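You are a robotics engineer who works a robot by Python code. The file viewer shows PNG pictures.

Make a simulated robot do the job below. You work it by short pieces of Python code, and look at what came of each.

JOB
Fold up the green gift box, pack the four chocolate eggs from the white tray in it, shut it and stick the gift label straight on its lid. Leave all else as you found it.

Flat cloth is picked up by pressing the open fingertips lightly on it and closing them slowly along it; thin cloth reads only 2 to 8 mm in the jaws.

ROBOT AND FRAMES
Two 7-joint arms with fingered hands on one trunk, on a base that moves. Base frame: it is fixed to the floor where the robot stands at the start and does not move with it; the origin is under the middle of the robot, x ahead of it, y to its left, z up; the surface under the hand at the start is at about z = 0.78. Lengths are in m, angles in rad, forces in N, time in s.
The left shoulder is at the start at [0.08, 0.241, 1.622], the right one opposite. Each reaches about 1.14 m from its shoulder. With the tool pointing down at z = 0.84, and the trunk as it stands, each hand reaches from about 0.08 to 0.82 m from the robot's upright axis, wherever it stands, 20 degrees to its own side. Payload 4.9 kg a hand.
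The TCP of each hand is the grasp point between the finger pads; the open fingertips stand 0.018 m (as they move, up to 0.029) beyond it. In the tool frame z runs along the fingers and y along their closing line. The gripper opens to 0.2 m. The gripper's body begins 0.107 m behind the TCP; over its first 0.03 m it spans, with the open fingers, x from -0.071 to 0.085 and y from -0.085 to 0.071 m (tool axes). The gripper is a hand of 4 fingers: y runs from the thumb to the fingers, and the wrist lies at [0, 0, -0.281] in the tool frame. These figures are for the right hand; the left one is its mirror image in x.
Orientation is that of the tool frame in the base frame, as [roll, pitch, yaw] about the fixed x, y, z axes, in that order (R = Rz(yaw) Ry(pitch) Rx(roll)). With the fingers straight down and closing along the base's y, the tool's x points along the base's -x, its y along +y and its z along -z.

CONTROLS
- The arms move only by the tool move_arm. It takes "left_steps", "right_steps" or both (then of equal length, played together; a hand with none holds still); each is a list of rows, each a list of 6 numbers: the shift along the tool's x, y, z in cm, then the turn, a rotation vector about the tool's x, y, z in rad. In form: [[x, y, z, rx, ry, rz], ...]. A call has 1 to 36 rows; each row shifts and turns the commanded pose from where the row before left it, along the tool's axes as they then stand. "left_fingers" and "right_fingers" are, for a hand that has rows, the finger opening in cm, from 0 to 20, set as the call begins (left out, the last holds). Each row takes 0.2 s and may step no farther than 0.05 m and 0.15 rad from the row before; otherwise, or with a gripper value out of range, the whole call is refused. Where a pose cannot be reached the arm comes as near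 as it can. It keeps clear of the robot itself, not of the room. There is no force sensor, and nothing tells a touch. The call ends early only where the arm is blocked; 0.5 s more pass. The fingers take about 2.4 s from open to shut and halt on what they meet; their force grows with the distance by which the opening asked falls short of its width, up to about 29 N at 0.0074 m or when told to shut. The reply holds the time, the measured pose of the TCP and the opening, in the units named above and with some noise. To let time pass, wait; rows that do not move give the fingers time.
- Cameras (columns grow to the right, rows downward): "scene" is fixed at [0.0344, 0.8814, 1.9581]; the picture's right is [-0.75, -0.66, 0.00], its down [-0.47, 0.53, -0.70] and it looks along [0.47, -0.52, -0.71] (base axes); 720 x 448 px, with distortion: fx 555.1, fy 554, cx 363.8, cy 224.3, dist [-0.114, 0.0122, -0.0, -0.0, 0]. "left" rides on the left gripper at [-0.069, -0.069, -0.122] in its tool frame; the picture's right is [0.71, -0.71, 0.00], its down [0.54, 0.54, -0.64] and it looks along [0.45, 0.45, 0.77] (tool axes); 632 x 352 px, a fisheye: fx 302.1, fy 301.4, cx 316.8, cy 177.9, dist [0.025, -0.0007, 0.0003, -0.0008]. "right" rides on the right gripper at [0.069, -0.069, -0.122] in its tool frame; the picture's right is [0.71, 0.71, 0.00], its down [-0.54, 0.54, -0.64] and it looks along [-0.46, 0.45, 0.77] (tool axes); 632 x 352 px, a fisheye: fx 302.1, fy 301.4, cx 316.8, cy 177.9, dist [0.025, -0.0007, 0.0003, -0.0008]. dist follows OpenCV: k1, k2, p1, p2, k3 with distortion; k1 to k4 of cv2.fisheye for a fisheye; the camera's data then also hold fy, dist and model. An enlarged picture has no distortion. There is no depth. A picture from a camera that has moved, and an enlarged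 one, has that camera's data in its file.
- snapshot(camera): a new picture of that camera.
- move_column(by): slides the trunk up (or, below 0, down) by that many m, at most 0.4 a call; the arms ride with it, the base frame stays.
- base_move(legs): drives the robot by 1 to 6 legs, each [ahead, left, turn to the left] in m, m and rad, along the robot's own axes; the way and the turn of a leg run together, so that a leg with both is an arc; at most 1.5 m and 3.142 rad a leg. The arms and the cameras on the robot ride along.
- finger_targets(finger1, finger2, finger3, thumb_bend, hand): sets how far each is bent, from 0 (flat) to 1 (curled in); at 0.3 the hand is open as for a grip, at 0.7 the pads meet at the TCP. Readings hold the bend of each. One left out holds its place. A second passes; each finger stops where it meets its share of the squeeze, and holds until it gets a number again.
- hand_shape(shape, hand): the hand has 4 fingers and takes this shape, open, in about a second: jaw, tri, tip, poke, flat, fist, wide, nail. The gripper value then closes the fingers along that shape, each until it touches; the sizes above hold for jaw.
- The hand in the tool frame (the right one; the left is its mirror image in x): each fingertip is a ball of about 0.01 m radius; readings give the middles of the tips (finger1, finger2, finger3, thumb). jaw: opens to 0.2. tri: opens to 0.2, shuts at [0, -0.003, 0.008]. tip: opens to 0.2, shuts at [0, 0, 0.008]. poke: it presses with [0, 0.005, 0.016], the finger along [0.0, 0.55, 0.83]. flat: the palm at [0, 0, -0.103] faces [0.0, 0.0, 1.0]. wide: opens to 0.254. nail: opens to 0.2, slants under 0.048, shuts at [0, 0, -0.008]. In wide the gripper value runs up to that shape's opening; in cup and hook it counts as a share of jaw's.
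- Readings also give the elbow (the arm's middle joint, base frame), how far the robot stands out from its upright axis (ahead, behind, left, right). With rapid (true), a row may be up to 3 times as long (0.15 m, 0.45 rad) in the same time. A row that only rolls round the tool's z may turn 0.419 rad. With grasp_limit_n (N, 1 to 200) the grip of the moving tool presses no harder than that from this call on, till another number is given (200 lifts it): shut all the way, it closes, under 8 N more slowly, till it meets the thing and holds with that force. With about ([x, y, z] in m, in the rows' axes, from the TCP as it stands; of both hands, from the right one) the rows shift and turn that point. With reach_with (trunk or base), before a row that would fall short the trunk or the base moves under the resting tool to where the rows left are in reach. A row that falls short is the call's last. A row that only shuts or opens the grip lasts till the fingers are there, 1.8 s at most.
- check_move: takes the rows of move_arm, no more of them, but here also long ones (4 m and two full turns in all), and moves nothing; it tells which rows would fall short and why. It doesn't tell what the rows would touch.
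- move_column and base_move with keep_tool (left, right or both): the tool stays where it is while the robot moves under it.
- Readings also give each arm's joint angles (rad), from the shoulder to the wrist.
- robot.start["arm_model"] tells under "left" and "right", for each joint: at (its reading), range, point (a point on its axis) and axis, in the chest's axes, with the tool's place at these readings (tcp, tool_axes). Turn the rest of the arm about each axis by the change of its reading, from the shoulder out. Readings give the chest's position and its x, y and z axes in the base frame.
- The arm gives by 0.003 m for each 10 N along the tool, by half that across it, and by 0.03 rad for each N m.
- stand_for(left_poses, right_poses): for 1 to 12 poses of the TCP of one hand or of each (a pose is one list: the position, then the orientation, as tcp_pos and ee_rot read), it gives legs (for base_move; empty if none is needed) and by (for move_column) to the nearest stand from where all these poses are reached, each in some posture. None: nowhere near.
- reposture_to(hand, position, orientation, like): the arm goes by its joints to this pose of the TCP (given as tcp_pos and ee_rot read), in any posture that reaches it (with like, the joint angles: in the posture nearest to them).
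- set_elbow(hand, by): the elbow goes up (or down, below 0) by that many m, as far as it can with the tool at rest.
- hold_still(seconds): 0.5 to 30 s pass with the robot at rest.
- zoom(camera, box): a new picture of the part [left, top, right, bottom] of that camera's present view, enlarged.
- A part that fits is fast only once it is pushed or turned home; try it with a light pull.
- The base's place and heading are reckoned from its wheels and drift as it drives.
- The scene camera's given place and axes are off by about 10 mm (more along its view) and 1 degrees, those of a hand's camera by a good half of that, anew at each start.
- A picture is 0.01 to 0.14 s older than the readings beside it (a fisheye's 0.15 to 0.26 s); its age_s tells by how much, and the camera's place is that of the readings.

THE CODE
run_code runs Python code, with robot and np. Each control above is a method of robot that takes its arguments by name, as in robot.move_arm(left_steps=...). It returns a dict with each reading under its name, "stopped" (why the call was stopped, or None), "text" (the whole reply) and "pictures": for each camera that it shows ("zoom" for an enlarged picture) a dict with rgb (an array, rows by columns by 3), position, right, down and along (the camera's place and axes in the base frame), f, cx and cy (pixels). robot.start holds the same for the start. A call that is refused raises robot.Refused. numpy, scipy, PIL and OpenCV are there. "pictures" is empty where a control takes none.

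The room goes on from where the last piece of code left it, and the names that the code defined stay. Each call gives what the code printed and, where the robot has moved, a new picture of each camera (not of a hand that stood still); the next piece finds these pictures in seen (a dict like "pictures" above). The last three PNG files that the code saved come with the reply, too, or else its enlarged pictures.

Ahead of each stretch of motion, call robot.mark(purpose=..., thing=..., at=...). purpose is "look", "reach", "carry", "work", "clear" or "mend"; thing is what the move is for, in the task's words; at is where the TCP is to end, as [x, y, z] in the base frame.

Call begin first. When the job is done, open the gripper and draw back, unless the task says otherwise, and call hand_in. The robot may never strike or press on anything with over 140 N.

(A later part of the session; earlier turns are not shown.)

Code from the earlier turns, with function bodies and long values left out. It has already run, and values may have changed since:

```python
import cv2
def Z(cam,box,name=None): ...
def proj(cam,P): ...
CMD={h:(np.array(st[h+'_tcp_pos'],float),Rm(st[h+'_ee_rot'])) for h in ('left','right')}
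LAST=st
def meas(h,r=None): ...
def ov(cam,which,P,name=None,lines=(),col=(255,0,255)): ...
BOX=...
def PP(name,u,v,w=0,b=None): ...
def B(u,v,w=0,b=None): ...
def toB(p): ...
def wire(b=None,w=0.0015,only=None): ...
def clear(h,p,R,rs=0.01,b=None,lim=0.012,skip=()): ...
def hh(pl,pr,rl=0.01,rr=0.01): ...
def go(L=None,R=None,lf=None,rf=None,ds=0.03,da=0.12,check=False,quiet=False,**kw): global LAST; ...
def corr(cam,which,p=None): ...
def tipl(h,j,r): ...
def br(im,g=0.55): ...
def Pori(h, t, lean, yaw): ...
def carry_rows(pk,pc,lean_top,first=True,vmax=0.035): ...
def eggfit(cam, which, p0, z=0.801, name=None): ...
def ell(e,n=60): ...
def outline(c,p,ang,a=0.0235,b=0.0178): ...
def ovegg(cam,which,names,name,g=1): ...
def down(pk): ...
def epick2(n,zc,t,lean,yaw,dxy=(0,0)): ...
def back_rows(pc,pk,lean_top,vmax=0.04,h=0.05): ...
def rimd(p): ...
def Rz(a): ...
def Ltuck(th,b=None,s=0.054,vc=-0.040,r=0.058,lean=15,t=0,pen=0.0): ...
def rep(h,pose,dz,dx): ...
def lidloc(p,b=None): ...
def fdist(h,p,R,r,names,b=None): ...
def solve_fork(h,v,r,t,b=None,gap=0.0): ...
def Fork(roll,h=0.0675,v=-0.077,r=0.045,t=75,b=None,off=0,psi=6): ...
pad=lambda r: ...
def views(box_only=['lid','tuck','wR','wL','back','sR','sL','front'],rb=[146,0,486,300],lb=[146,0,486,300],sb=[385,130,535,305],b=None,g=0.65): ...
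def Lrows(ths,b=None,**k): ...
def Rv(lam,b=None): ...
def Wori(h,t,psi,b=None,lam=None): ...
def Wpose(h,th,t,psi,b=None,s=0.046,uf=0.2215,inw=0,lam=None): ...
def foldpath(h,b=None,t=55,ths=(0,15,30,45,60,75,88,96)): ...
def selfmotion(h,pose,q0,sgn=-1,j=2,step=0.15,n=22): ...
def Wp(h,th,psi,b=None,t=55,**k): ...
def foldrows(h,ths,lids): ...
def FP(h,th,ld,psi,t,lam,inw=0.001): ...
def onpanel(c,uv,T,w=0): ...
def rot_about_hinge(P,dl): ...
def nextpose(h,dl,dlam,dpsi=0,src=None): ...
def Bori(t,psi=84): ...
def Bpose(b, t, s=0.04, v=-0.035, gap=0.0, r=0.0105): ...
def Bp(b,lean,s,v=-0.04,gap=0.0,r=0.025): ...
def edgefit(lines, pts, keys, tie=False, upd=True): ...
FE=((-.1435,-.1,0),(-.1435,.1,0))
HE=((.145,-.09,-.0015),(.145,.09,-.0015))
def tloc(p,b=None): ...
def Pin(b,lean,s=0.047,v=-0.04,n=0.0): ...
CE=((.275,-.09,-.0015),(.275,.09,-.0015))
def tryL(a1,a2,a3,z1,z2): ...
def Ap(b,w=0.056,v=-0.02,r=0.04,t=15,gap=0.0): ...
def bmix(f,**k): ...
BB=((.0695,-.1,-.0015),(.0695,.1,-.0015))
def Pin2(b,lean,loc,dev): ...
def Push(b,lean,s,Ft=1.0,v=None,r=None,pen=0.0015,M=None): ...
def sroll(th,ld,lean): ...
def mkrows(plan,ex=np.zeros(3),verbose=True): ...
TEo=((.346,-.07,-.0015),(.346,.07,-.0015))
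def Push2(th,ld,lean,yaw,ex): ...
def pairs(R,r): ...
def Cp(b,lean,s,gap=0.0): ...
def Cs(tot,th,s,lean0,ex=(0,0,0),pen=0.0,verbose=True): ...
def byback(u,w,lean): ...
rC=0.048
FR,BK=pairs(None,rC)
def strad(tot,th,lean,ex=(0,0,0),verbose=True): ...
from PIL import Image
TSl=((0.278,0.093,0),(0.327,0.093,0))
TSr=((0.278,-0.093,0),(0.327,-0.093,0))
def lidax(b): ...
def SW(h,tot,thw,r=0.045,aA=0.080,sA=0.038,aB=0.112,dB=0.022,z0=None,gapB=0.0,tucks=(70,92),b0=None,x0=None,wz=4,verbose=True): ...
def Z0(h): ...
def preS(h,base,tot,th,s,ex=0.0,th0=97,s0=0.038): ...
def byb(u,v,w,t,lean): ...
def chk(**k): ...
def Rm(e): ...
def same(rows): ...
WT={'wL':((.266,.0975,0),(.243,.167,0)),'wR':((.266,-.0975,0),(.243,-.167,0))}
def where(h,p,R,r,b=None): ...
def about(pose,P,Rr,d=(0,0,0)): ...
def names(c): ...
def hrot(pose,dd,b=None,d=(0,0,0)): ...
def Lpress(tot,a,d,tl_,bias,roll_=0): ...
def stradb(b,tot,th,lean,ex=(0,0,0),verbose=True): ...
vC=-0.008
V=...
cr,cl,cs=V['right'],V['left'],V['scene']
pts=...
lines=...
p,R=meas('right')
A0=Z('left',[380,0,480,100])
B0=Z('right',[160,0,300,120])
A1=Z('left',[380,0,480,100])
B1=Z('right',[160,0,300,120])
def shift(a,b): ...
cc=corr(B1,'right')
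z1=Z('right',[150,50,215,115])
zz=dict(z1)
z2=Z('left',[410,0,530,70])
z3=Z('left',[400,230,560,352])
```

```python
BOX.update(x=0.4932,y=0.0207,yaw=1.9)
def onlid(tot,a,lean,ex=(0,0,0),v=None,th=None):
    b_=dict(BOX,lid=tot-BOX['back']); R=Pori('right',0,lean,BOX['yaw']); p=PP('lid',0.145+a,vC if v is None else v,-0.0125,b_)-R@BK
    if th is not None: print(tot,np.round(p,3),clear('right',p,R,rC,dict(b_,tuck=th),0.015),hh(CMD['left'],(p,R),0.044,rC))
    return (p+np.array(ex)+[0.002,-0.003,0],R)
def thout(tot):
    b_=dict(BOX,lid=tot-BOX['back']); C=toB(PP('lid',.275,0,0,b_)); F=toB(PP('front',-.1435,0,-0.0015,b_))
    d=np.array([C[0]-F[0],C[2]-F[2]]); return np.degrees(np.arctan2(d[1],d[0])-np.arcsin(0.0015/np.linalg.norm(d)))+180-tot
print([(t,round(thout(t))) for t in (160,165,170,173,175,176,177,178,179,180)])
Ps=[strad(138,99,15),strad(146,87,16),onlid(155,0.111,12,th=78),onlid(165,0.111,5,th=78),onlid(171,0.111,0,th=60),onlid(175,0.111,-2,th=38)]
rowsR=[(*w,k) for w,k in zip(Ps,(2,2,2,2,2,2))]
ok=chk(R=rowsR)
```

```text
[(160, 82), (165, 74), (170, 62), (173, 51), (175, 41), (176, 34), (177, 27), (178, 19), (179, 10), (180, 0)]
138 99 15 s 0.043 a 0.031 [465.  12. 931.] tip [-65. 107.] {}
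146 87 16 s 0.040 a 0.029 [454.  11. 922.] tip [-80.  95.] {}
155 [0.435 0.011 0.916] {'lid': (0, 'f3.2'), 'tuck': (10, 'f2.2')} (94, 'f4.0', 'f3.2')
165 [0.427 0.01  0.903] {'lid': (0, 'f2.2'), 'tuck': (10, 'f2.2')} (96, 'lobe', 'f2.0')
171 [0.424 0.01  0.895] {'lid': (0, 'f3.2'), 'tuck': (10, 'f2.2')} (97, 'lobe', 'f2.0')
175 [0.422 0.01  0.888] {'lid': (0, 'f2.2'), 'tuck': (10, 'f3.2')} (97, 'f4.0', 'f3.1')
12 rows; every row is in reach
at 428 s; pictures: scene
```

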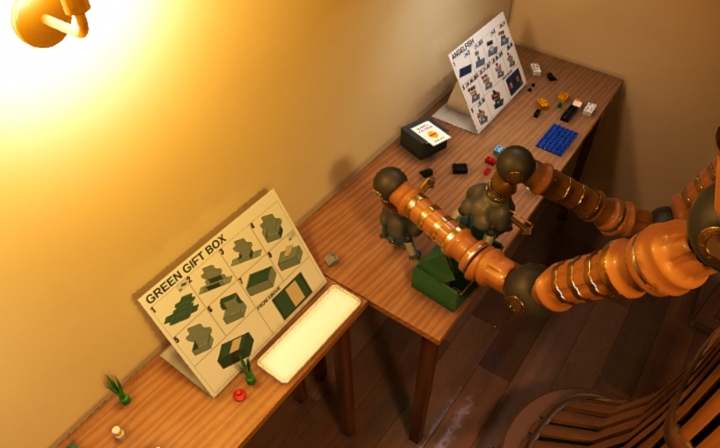

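```python
robot.mark(purpose='mend',thing='tuck flap of the green gift box lid (ease its over-bent crease)',at=Ps[-1][0].tolist())
go(R=rowsR[:3])
V=views(b=dict(BOX,lid=155-BOX['back'],tuck=78),rb=[146,0,486,300],lb=[260,0,600,300],sb=[400,180,520,315],g=0.55)
```

```text
right tcp [0.4335 0.0097 0.9171] err mm [-3.5  1.9  0.9] rot err [-0.002  0.     0.   ] w 0.0759 q [-0.03, 0.072, -0.574, 1.972, -0.082, -1.854, -0.244]
   tips [[0.0479, 0.0003, 0.0082], [0.0005, 0.0478, 0.0079], [-0.0477, 0.0002, 0.0079], [0.0, -0.0481, 0.0081]]
t 429.7 stopped None
at 430 s; pictures: scene, right, a.png, b.png, c.png
```

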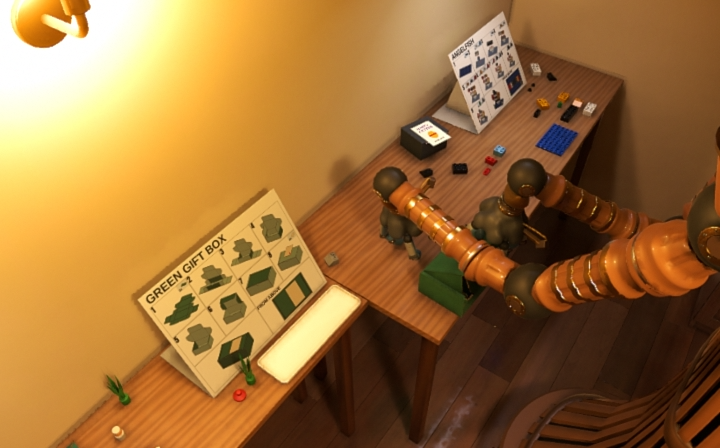

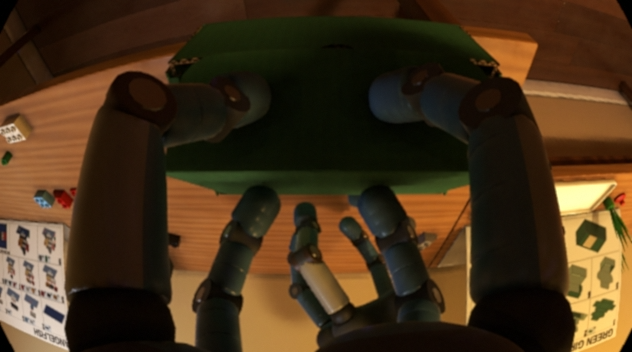

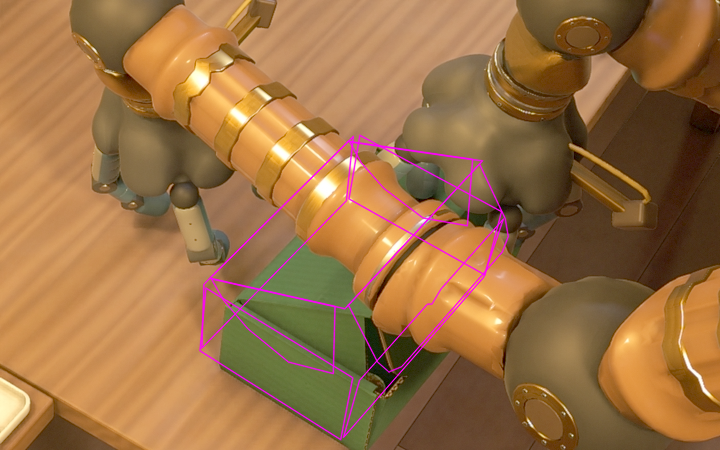

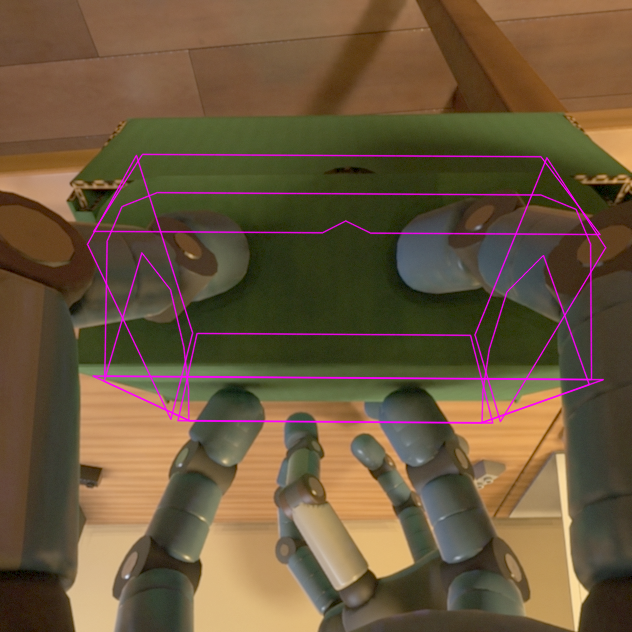

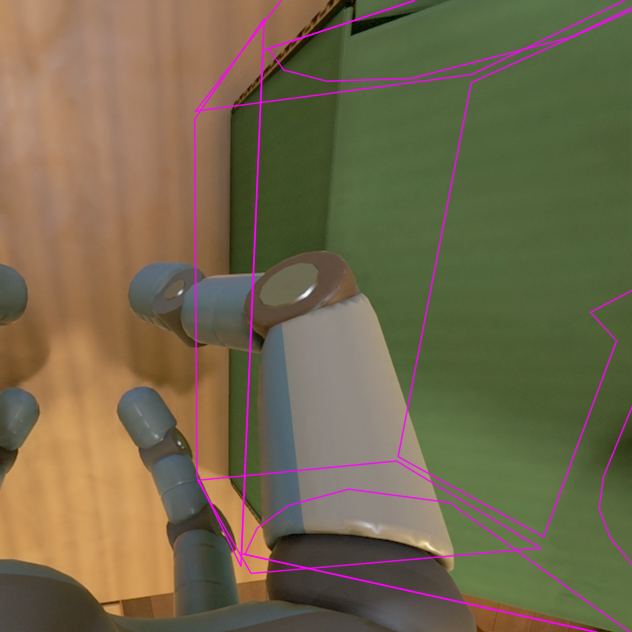

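```python
cr,cl,cs=V['right'],V['left'],V['scene']
pts=[('right',cr,(72,184),'front',(-.1435,-.1052)),('right',cr,(126,120),'base',(-.068,-.1052)),('right',cr,(568,114),'base',(-.068,.1052)),('right',cr,(630,178),'front',(-.1435,.1052)),
('left',cl,(231,108),'base',(.068,-.1085)),('left',cl,(231,479),'base',(.068,.1085)),('left',cl,(342,-3),'back',(.145,-.1052)),
('scene',cs,(221,369),'base',(.068,.1085)),('scene',cs,(364,320),'lid',(.275,.0975)),('scene',cs,(237,303),'lid',(.1465,.0975)),('scene',cs,(380,396),'front',(-.1435,.1052)),('scene',cs,(362,456),'base',(-.068,.1085))]
lines=[('right',cr,(200,176),'tuck',*TEo),('right',cr,(480,173),'tuck',*TEo),('right',cr,(100,366),'lid',*CE),('right',cr,(540,366),'lid',*CE),('right',cr,(320,401),'lid',*HE),('left',cl,(332,200),'lid',*HE),('left',cl,(231,300),'back',*BB),('scene',cs,(387,350),'tuck',*TSl)]
BOX.update(lid=63,tuck=85,x=0.473)
edgefit(lines,pts,['x','y','yaw','lid','tuck','back','front','pitch','roll','z'],upd=False)
edgefit(lines,pts,['x','y','yaw','lid','tuck','pitch'],tie=True,upd=False)
edgefit(lines,pts,['x','y','yaw','lid','tuck'])
p,R=meas('right')
for j in range(4): print(j,tloc(p+R@tipl('right',j,0.048)),np.round(1000*(lidloc(p+R@tipl('right',j,0.048))-[.275,0,0]),1),np.round(p+R@tipl('right',j,0.048),3))
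for vv in (-.1085,.1085):
    P=B(-.068,vv); print(P,P[0]-(0.4272-0.1*P[1]))
V=views(rb=[146,0,486,300],lb=[260,0,600,300],sb=[400,200,520,335],g=0.5)
```

```text
{'x': 0.473, 'y': 0.0205, 'yaw': 2.7647, 'lid': 60.0201, 'tuck': 94.6635, 'back': 91.0376, 'front': 85.3537, 'pitch': -0.3356, 'roll': -0.3322, 'z': 0.0009} [-1.1, 0.8, 1.3, -1.6, -6.5, -1.4, 0.8, 0.6, 0.8, 0.4, -2.3, -0.3, 1.4, 7.7, -0.6, -1.9, 3.1, -1.6, -0.1, -3.1, 2.9, -0.0, 1.5, -1.1, -0.1, -0.2, 0.5, -0.6, 1.3, 1.0, 1.3, 0.6]
{'x': 0.4731, 'y': 0.0207, 'yaw': 2.7698, 'lid': 63.8559, 'tuck': 92.2781, 'pitch': 1.5325} [-0.5, -0.2, 2.2, -2.3, -6.7, -1.5, -0.0, 0.3, 2.0, -0.8, -0.7, 2.3, -0.2, 4.9, -0.5, -3.3, 2.9, -2.1, -1.2, -5.5, 2.9, 0.1, 1.3, -0.9, -0.3, -0.1, 0.1, -0.3, 5.4, 1.7, 0.3, 0.5]
{'x': 0.471, 'y': 0.0205, 'yaw': 2.4444, 'lid': 64.0189, 'tuck': 92.1707} [-0.6, -1.0, 1.4, -6.0, -5.5, -3.6, 0.1, 1.0, 3.6, 0.1, -0.7, -0.7, -3.4, 8.1, 0.2, -1.6, 1.8, -2.3, -1.4, -4.4, 2.5, 0.0, 2.0, -0.3, -0.8, -0.0, 0.0, 0.1, 2.3, 3.5, -0.2, 1.6]
0 [ 27.8  25.  -16.2] [15.2 25.  28.4] [0.401 0.043 0.902]
1 [-14.6  24.4  36.8] [-36.2  24.4 -15.9] [0.467 0.045 0.916]
2 [-14.4 -43.5  36.2] [-35.6 -43.5 -15.8] [ 0.47  -0.023  0.916]
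3 [ 27.9 -42.9 -16.8] [ 15.8 -42.9  28.6] [ 0.403 -0.025  0.902]
[ 0.40772949 -0.09078316  0.7785    ] -0.028548827790375653
[0.39847447 0.12601939 0.7785    ] -0.01612358956326565
at 430 s; pictures: a.png, b.png, c.png
```

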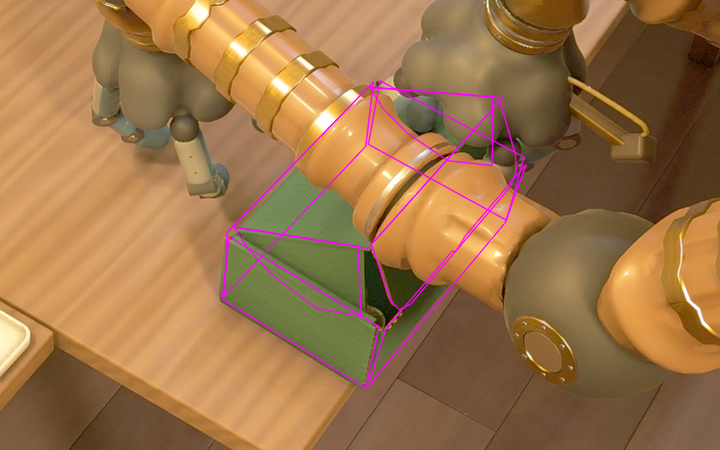

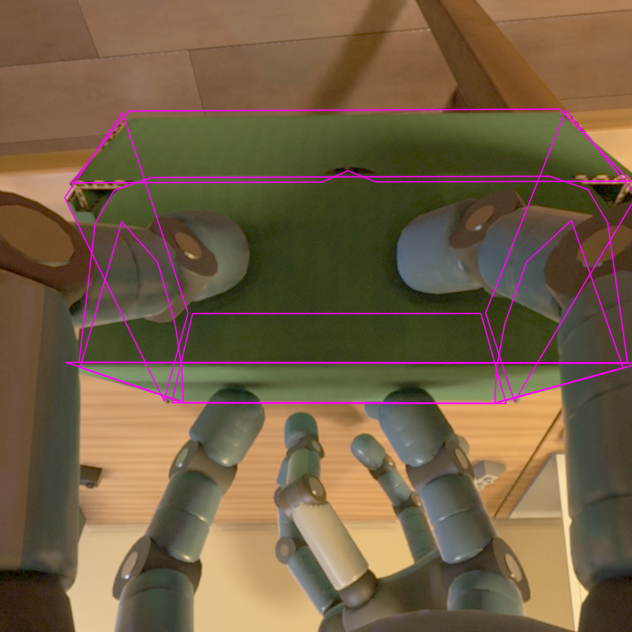

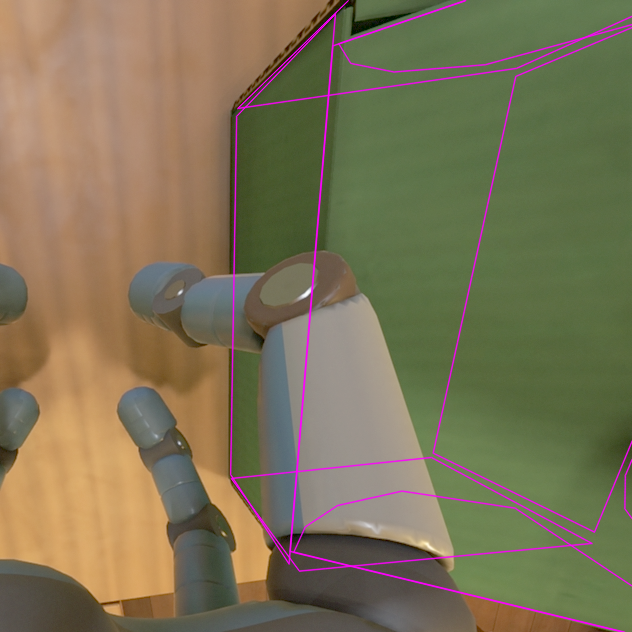

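```python
z1=Z('right',[160,35,240,105]); Image.fromarray(br(z1['rgb'],0.4)).resize((948,948),Image.LANCZOS).save('a.png')
z2=Z('scene',[450,275,490,310]); Image.fromarray(br(z2['rgb'],0.45)).resize((1080,675),Image.LANCZOS).save('b.png')
z3=Z('right',[300,25,370,75]); Image.fromarray(br(z3['rgb'],0.35)).resize((948,948),Image.LANCZOS).save('c.png')
b_=dict(BOX,x=0.473,y=0.0205,yaw=2.76,lid=60.0,tuck=94.7,back=91.0,front=85.4)
print(toB(PP('tuck',.346,0,0,b_)),toB(PP('front',-.1435,0,0,b_)),toB(PP('lid',.275,0,0,b_)),toB(corr(z1,'right')['position']))
```

```text
[-0.07430343 -0.00052195  0.07680389] [-0.07209656 -0.00050979  0.07675681] [-0.04508635 -0.00036101  0.14151352] [-0.15723828 -0.00973377  0.23763144]
at 430 s; pictures: a.png, b.png, c.png
```

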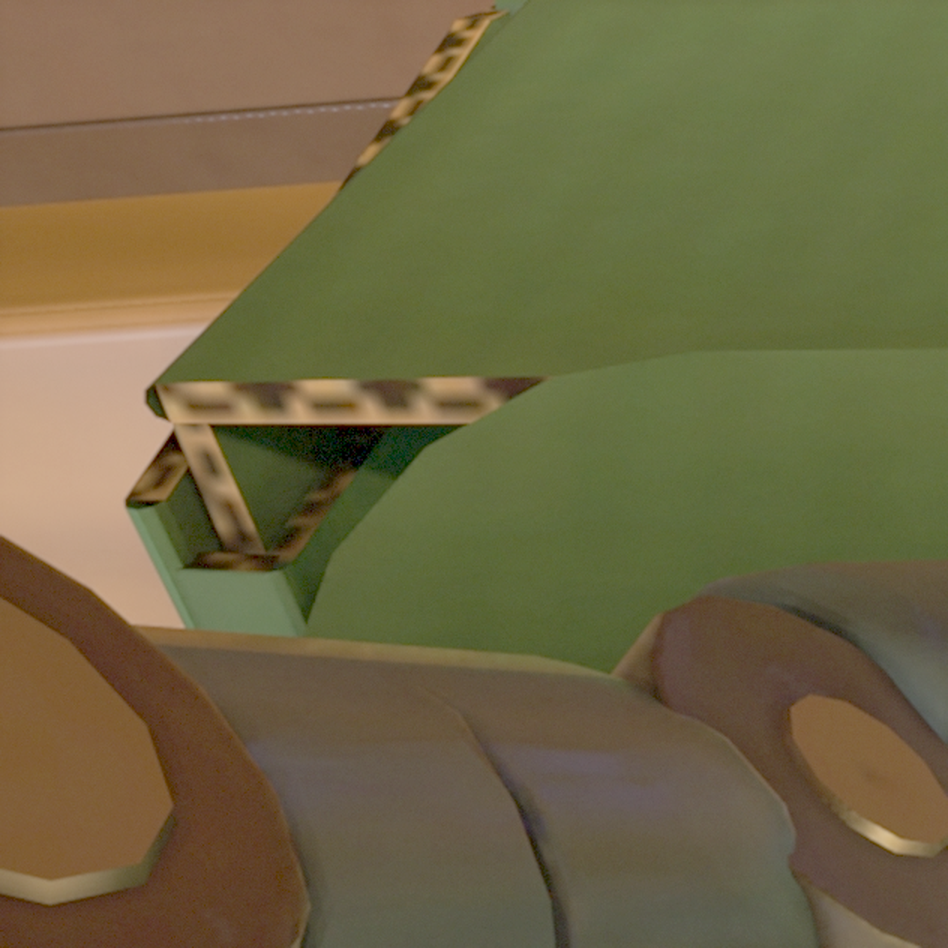

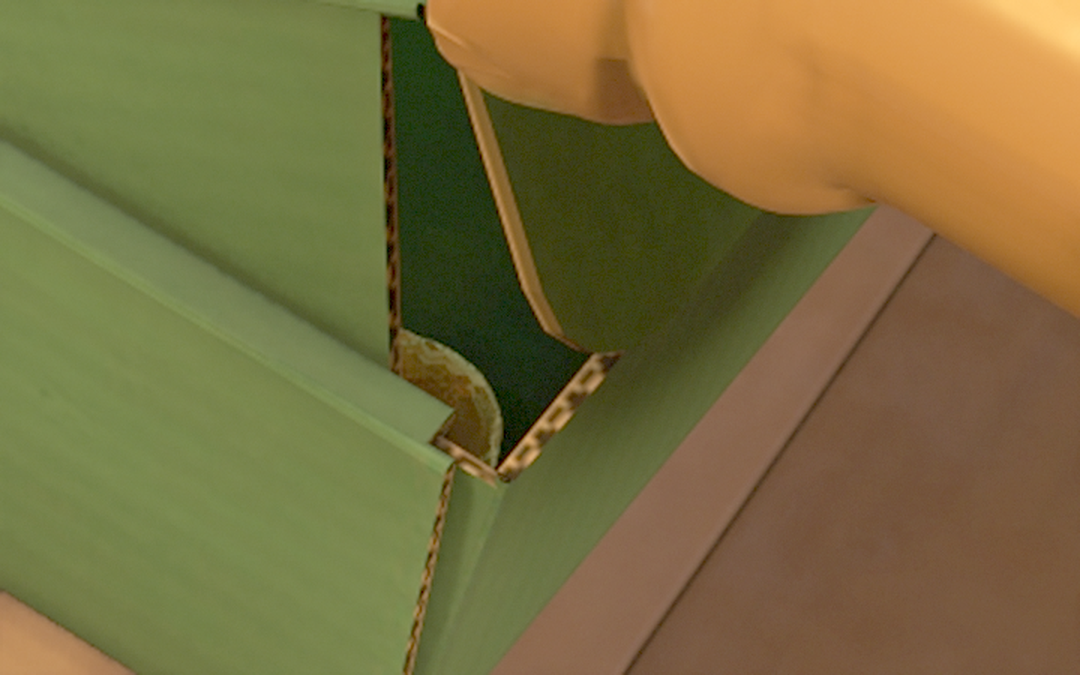

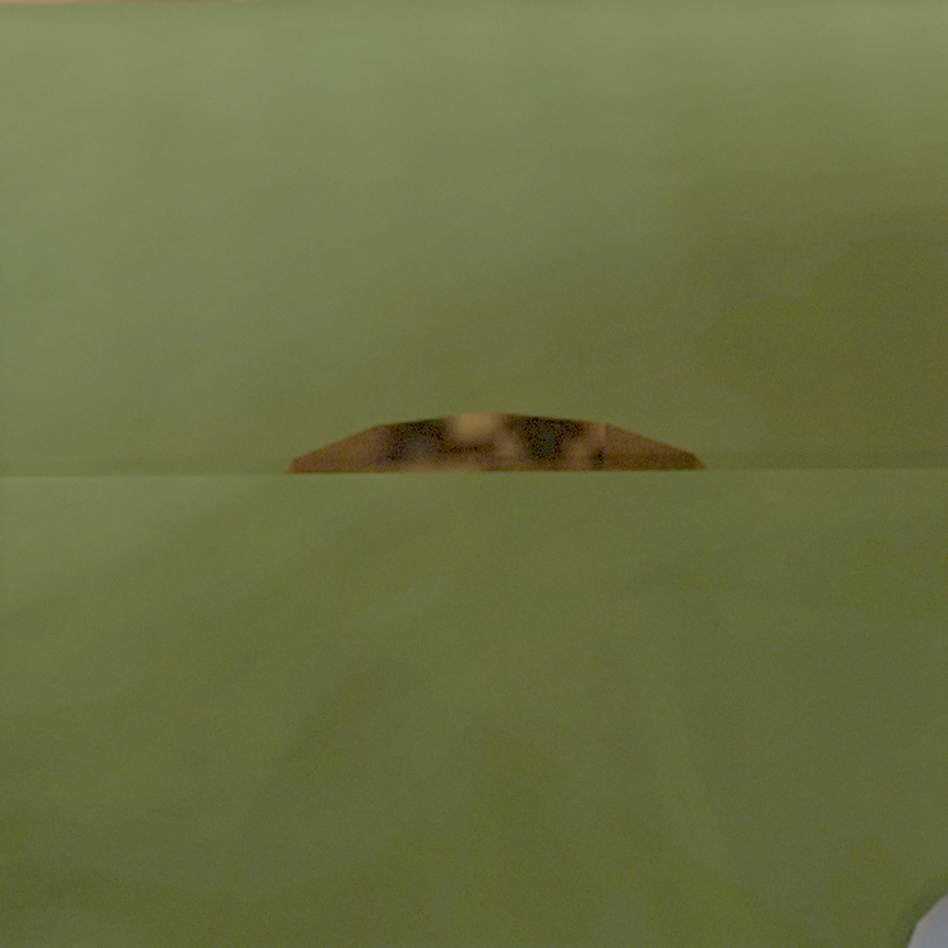

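```python
BOX.update(x=0.473,y=0.0205,yaw=2.6,back=90.5,lid=60.5,front=85.6,tuck=94)
p,R=meas('right'); offR=CMD['right'][0]-p
lb=lidloc(p+R@BK); print(lb,offR)
def onlid2(tot,a,lean,dx,nn=-0.015,th=None):
    b_=dict(BOX,lid=tot-BOX['back'],x=BOX['x']+dx); R=Pori('right',0,lean,1.9); p=PP('lid',0.145+a,lb[1],nn,b_)-R@BK
    if th is not None: print(tot,np.round(p,3),clear('right',p,R,rC,dict(b_,tuck=th),0.015),hh(CMD['left'],(p,R),0.044,rC))
    return (p+offR,R)
Ps=[onlid2(156,0.092,8,0.002,th=82),onlid2(163,0.090,4,0.010,th=78),onlid2(169,0.088,0,0.024,th=66),onlid2(174,0.087,-3,0.033,th=47)]
rowsR=[(*w,k) for w,k in zip(Ps,(2,2,2,3))]
if chk(R=rowsR):
    robot.mark(purpose='mend',thing='tuck flap of the green gift box lid (ease its over-bent crease)',at=Ps[-1][0].tolist())
    go(R=rowsR)
    V=views(b=dict(BOX,x=BOX['x']+0.033,lid=174-BOX['back'],tuck=47),rb=[146,0,486,300],lb=[260,0,600,300],sb=[400,200,520,335],g=0.5)
```

```text
[ 0.23694407 -0.00940981 -0.01660208] [ 0.00352604 -0.00193423 -0.00094914]
156 [0.43  0.009 0.912] {'lid': (2, 'f3.2'), 'tuck': (4, 'f1.2')} (95, 'lobe', 'f2.0')
163 [0.435 0.009 0.904] {'lid': (2, 'f3.2'), 'tuck': (8, 'f1.2')} (88, 'lobe', 'f2.0')
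169 [0.447 0.009 0.897] {'lid': (2, 'f3.2'), 'tuck': (10, 'f1.2')} (73, 'lobe', 'f2.0')
174 [0.455 0.009 0.891] {'lid': (2, 'f3.2'), 'tuck': (13, 'f1.2')} (63, 'lobe', 'f2.0')
9 rows; every row is in reach
right tcp [0.4547 0.0091 0.8929] err mm [-4.2  1.8  2.8] rot err [0.    0.003 0.009] w 0.0755 q [-0.017, 0.258, -0.562, 1.716, 0.176, -1.972, -0.201]
   tips [[0.0479, 0.0003, 0.0082], [0.0004, 0.046, 0.0083], [-0.0477, 0.0002, 0.0079], [0.0, -0.0481, 0.0081]]
t 432.5 stopped None
at 433 s; pictures: scene, right, a.png, b.png, c.png
```

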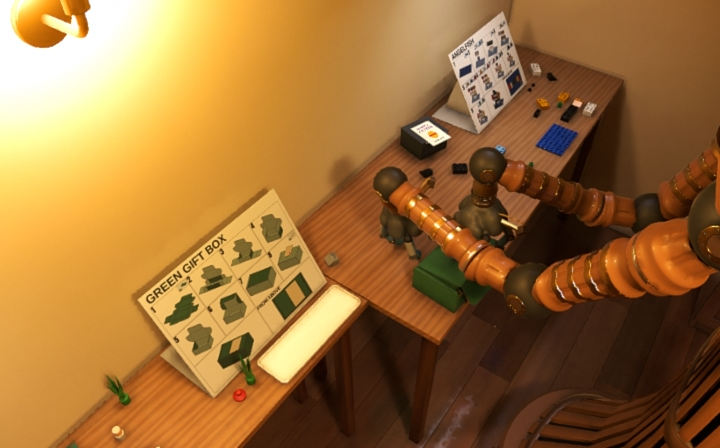

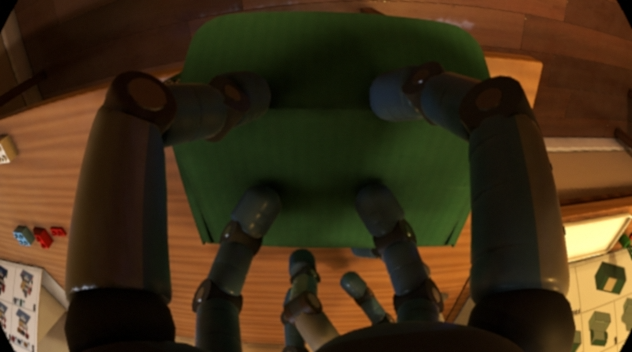

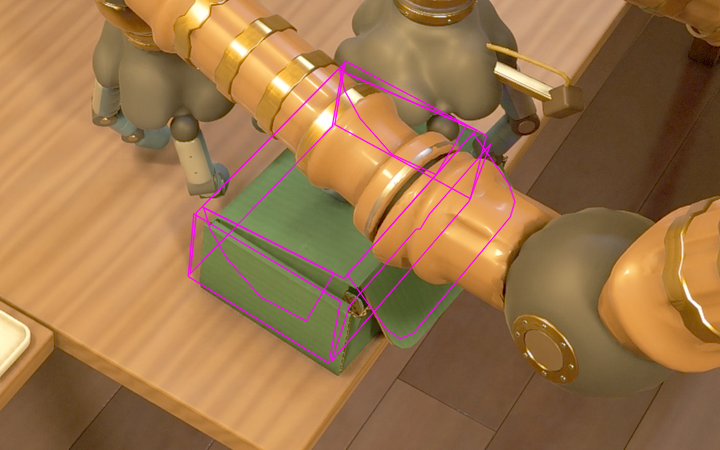

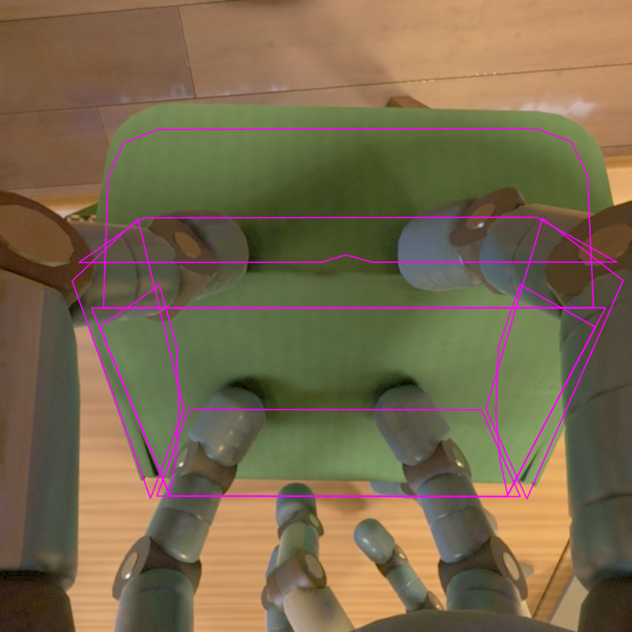

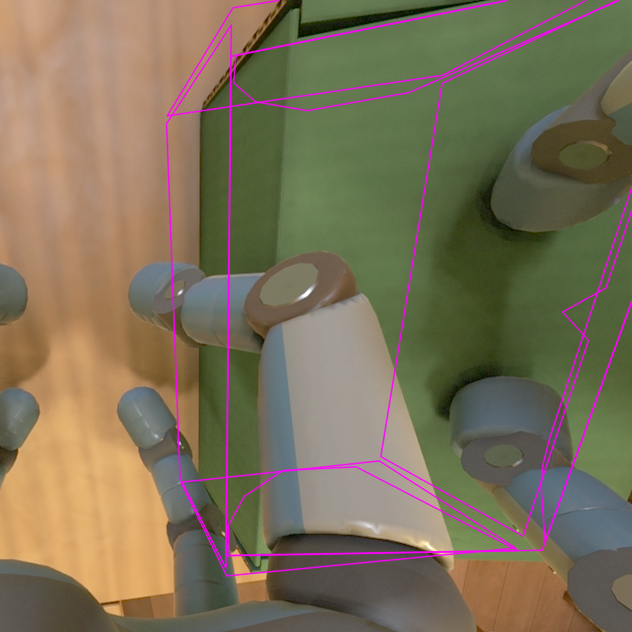

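```python
cr,cl,cs=V['right'],V['left'],V['scene']
pts=[('left',cl,(201,107),'base',(.068,-.1085)),('left',cl,(258,568),'back',(.145,.1052)),('right',cr,(141,478),'back',(.145,-.1052)),('right',cr,(533,483),'back',(.145,.1052)),
('scene',cs,(200,286),'base',(.068,.1085)),('scene',cs,(359,291),'lid',(.275,.0975)),('scene',cs,(215,219),'lid',(.1465,.0975)),('scene',cs,(341,374),'base',(-.068,.1085)),('right',cr,(68,217),'front',(-.1435,-.1052))]
lines=[('right',cr,(170,103),'tuck',*TEo),('right',cr,(540,114),'tuck',*TEo),('right',cr,(270,270),'lid',*CE),('right',cr,(380,272),'lid',*CE),('right',cr,(340,480),'lid',*HE),('left',cl,(280,200),'lid',*HE),('left',cl,(200,400),'back',*BB),('scene',cs,(378,318),'tuck',*TSl),('scene',cs,(435,320),'tuck',*TEo),('right',cr,(104,170),'tuck',*TSr),('right',cr,(606,170),'tuck',*TSl)]
BOX.update(lid=83,tuck=47,x=0.49)
edgefit(lines,pts,['x','y','yaw','lid','tuck','back','front'])
print('total',BOX['back']+BOX['lid'],'geom tuck',thout(BOX['back']+BOX['lid']))
p,R=meas('right')
for j in range(4): print(j,tloc(p+R@tipl('right',j,0.048)),np.round(1000*(lidloc(p+R@tipl('right',j,0.048))-[.275,0,0]),1),np.round(p+R@tipl('right',j,0.048),3))
V=views(rb=[146,0,486,300],lb=[260,0,600,300],sb=[400,200,520,335],g=0.5)
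```

```text
{'x': 0.4899, 'y': 0.0213, 'yaw': 1.6122, 'lid': 82.025, 'tuck': 60.2882, 'back': 90.7802, 'front': 85.8046} [0.2, 2.8, -1.4, -1.7, 5.4, -2.1, -3.4, -2.3, 0.6, -0.6, -0.2, -1.5, 1.5, -1.1, 0.7, 0.4, 1.1, -0.2, 0.5, -1.0, 0.4, 0.3, -0.4, -0.5, 0.7, -0.8, -0.6, 1.7, -2.3]
total 172.8051884483259 geom tuck 57.63698400484873
0 [ -5.6  22.2 -14.6] [  9.9  22.2 -12.1] [0.419 0.042 0.887]
1 [-43.3  23.2  41.8] [-57.8  23.2 -16.9] [0.487 0.044 0.883]
2 [-43.9 -44.7  42.6] [-58.7 -44.7 -17. ] [ 0.49  -0.023  0.883]
3 [ -6.2 -45.7 -13.8] [  9.  -45.7 -12.2] [ 0.422 -0.026  0.887]
at 433 s; pictures: a.png, b.png, c.png
```

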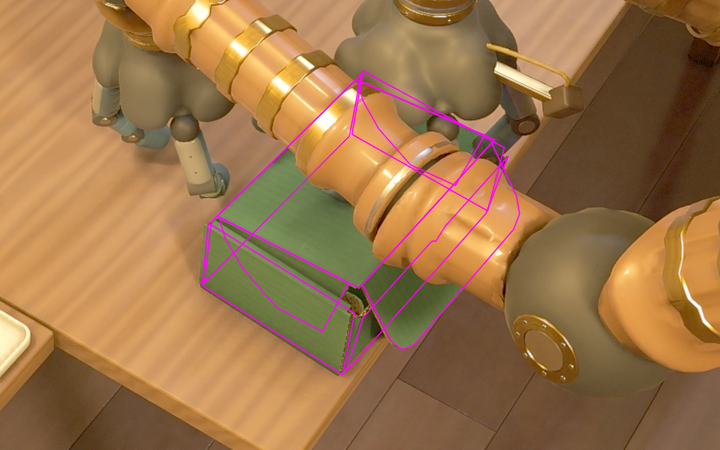

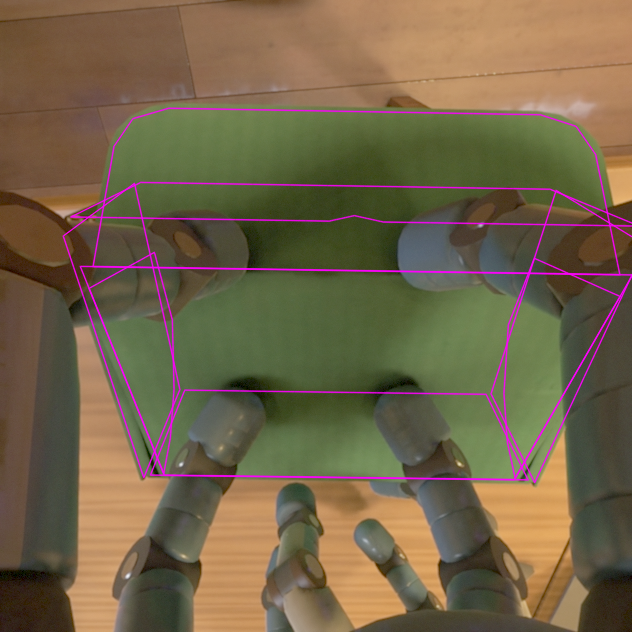

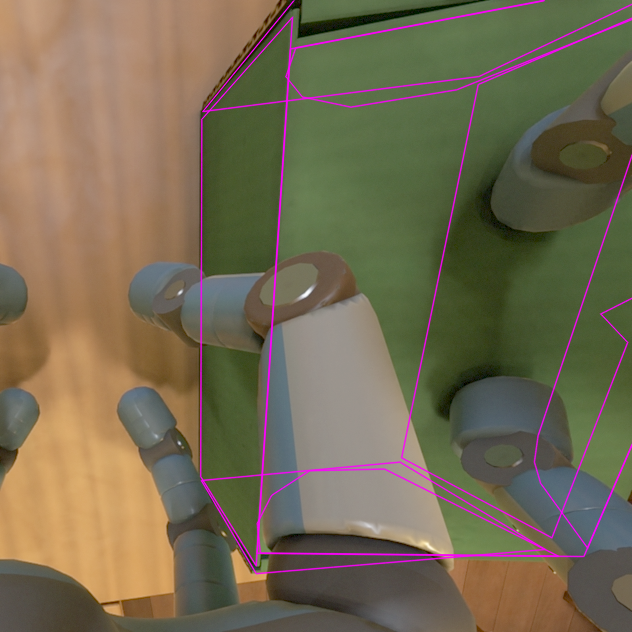

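```python
print([(t,round(thout(t))) for t in (173,175,176,177,178,179,180)])
w=hrot(CMD['right'],4.6,None,(0.001,0,-0.002))
robot.mark(purpose='mend',thing='tuck flap of the green gift box lid (ease its over-bent crease)',at=w[0].tolist())
go(R=[(*w,3)])
V=views(b=dict(BOX,lid=177.3-BOX['back'],tuck=30),rb=[146,0,486,300],lb=[260,0,600,300],sb=[400,200,520,335],g=0.5)
```

```text
[(173, 57), (175, 47), (176, 40), (177, 33), (178, 23), (179, 13), (180, 1)]
right tcp [0.4508 0.0089 0.8876] err mm [-6.8  1.7  7.5] rot err [0.004 0.016 0.006] w 0.0765 q [-0.005, 0.209, -0.574, 1.758, 0.115, -1.916, -0.213]
   tips [[0.0489, -0.0004, 0.0066], [0.0003, 0.0504, 0.0088], [-0.0477, -0.0009, 0.0087], [0.0, -0.0481, 0.0081]]
t 433.6 stopped None
at 434 s; pictures: scene, right, a.png, b.png, c.png
```

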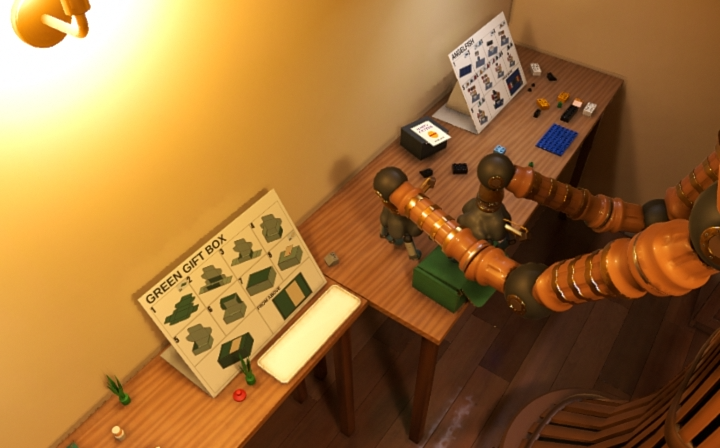

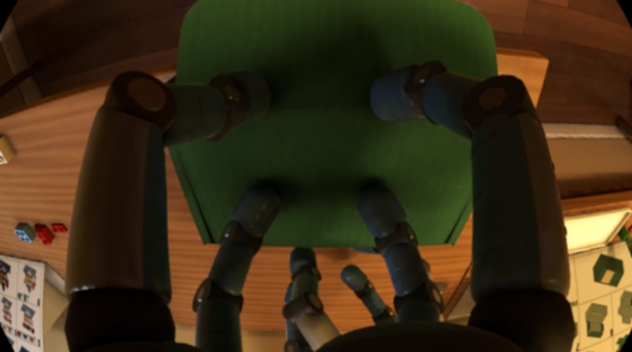

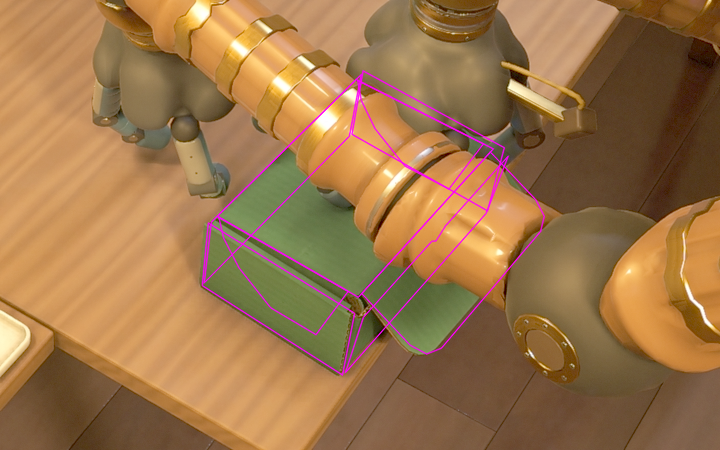

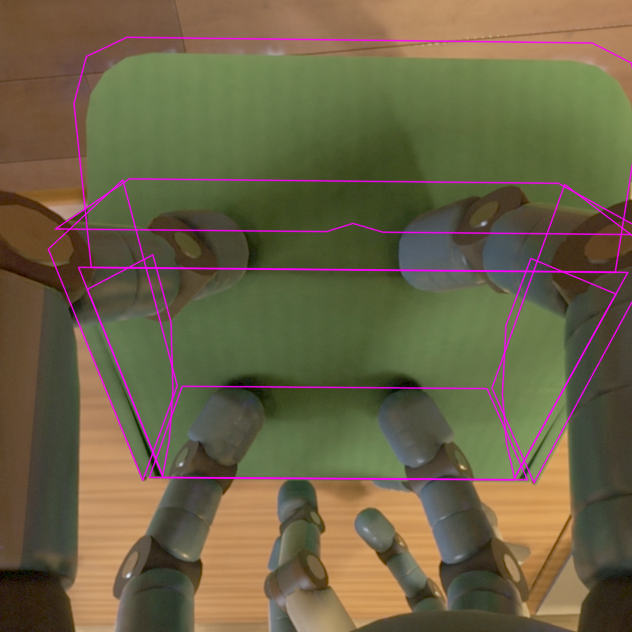

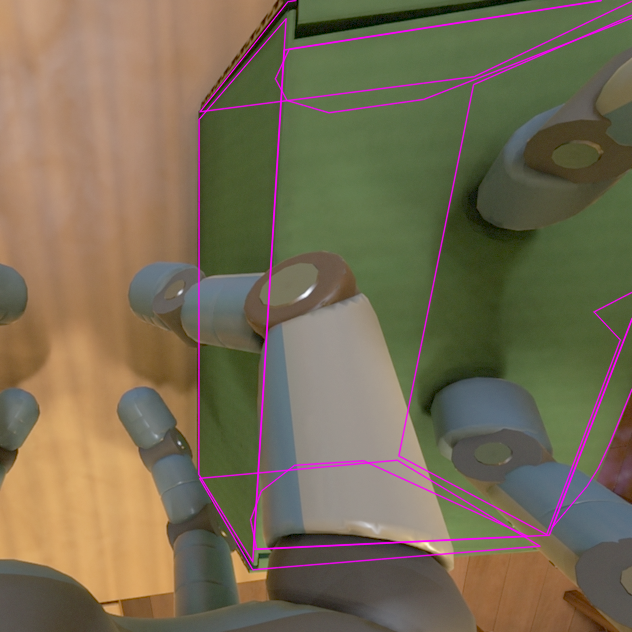

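```python
p,R=meas('right'); pc=CMD['right'][0].copy()
r2=0.028; FR2=(tipl('right',0,r2)+tipl('right',3,r2))/2
bF=dict(BOX,lid=180-BOX['back'])
R4=Pori('right',0,4,1.9)
pF=PP('lid',0.145+0.118,lb[1],-0.0155,bF)-R4@FR2
print(p,pF,FR2)
off0=np.array([0.003,-0.002,-0.001])
up=np.array([pF[0],pF[1],p[2]+0.003])+off0
rowsR=[((pc+up)/2+[0,0,0.003],CMD['right'][1],1),(up,R4,1),(up,R4,1),(pF+off0+[0,0,-0.004],R4,4)]
if chk(R=rowsR):
    robot.mark(purpose='mend',thing='tuck flap of the green gift box lid (ease its over-bent crease)',at=rowsR[-1][0].tolist())
    go(R=rowsR,rf=3.6)
    V=views(b=dict(BOX,lid=179.5-BOX['back'],tuck=8),rb=[146,0,486,300],lb=[260,0,600,300],sb=[400,200,520,335],g=0.5)
```

```text
[0.4508 0.0089 0.8876] [0.4582831  0.01111641 0.88249292] [ 0.014   -0.014    0.00864]
7 rows; every row is in reach
right tcp [0.4597 0.0091 0.8832] err mm [-1.6 -0.   5.7] rot err [-0.003  0.004  0.004] w 0.0353 q [-0.005, 0.192, -0.581, 1.77, 0.07, -1.871, -0.218]
   tips [[0.0205, 0.0001, 0.0049], [-0.0005, 0.0248, 0.0068], [-0.0252, 0.0001, 0.007], [0.0002, -0.0324, 0.0101]]
t 435.5 stopped None
at 436 s; pictures: scene, right, a.png, b.png, c.png
```

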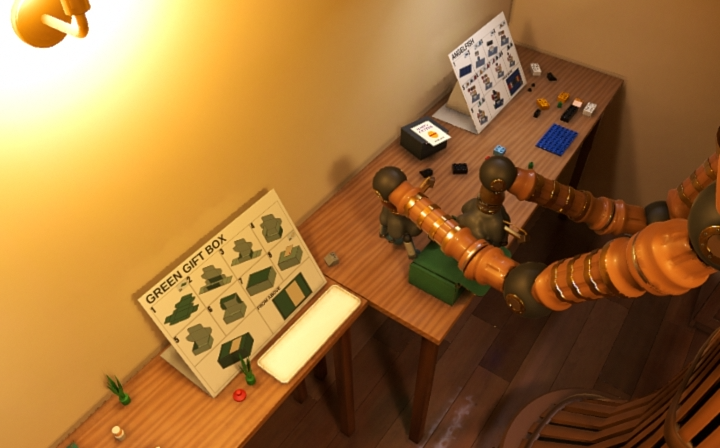

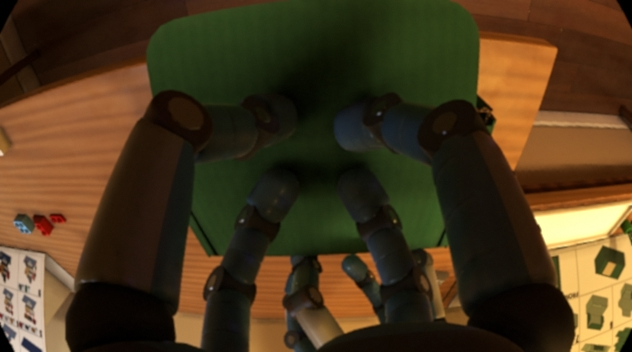

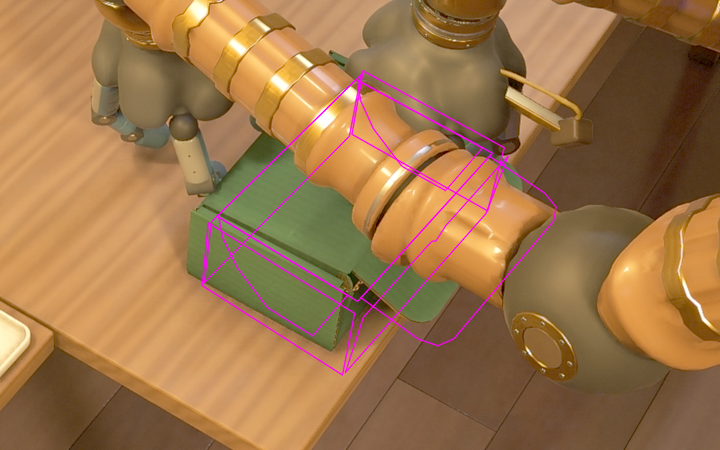

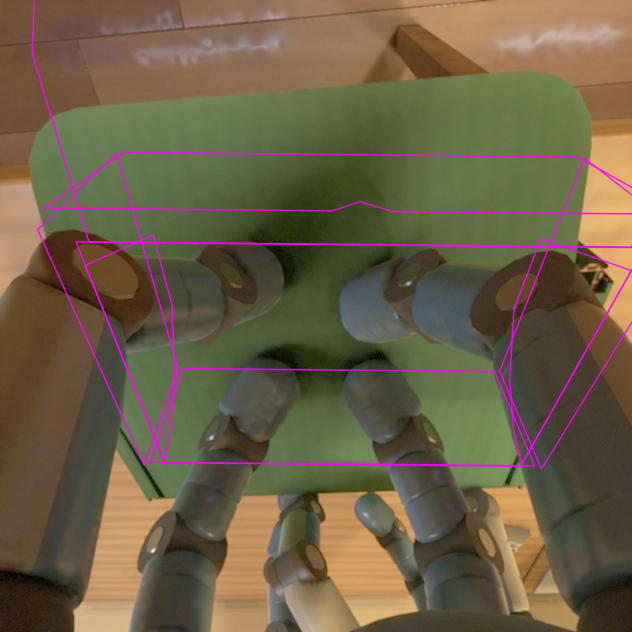

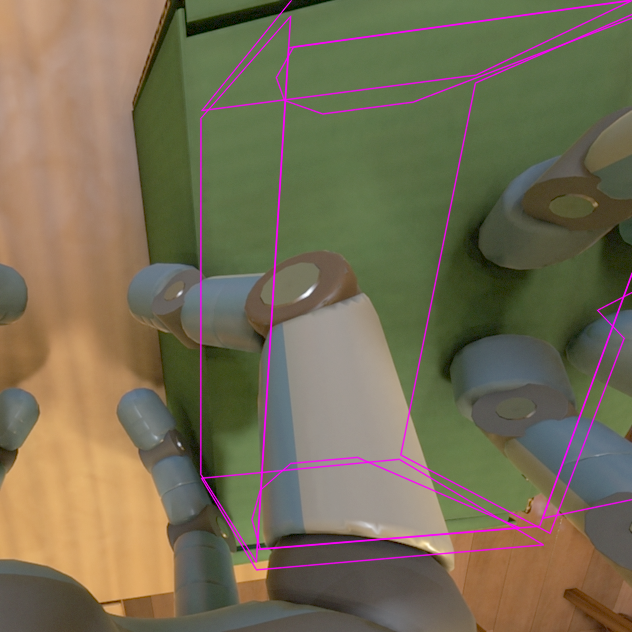

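```python
cr,cl,cs=V['right'],V['left'],V['scene']
pts=[('left',cl,(133,108),'base',(.068,-.1085)),('right',cr,(150,499),'back',(.145,-.1052)),('right',cr,(522,485),'back',(.145,.1052)),
('scene',cs,(188,270),'base',(.068,.1085)),('scene',cs,(348,272),'lid',(.275,.0975)),('scene',cs,(202,203),'lid',(.1465,.0975)),('scene',cs,(333,350),'base',(-.068,.1085)),('right',cr,(603,268),'front',(-.1435,.1052))]
lines=[('right',cr,(100,105),'tuck',*TEo),('right',cr,(510,72),'tuck',*TEo),('right',cr,(420,490),'lid',*HE),('left',cl,(186,150),'lid',*HE),('left',cl,(160,380),'back',*BB),('scene',cs,(385,302),'tuck',*TSl),('scene',cs,(448,303),'tuck',*TEo),('right',cr,(36,200),'tuck',*TSr),('right',cr,(586,200),'tuck',*TSl)]
BOX.update(lid=87,tuck=30,x=0.512,yaw=6)
edgefit(lines,pts,['x','y','yaw','lid','tuck','back','front'])
print('total',BOX['back']+BOX['lid'],'geom tuck',thout(BOX['back']+BOX['lid']))
p,R=meas('right')
for j in range(4):
    P=p+R@np.array(LAST['right_fingertips'][j]); print(j,tloc(P),np.round(1000*(lidloc(P)-[.275,0,0]),1),np.round(P,3))
r=robot.snapshot(camera='left'); 
print(clear('left',*meas('left'),0.044))
V=views(rb=[146,0,486,300],lb=[260,0,600,300],sb=[400,200,520,335],g=0.5)
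```

```text
{'x': 0.5166, 'y': 0.012, 'yaw': 5.9662, 'lid': 88.6092, 'tuck': 15.6376, 'back': 90.6992, 'front': 87.1121} [-0.6, 0.3, 4.6, -2.3, -5.0, -0.6, -0.3, -0.2, -0.5, 1.5, 0.4, -1.0, 0.5, -0.1, 0.3, 0.1, 0.0, 0.2, -0.4, -0.7, -1.0, -2.8, 1.2, 1.1, -0.3]
total 179.3084005068717 geom tuck 10.078035527033023
0 [  1.9  18.4 -19.9] [  7.2  18.4 -18.7] [0.445 0.023 0.877]
1 [-29.5  18.9 -11.8] [-25.2  18.9 -19.3] [0.477 0.027 0.878]
2 [-27.2 -16.  -12.3] [-22.9 -16.  -19.2] [ 0.479 -0.008  0.877]
3 [ 13.8 -18.3 -17.2] [ 17.9 -18.3 -12.9] [ 0.438 -0.015  0.872]
{'back': (-2, 'f4.1'), 'lid': (-2, 'f4.1')}
at 436 s; pictures: a.png, b.png, c.png
```

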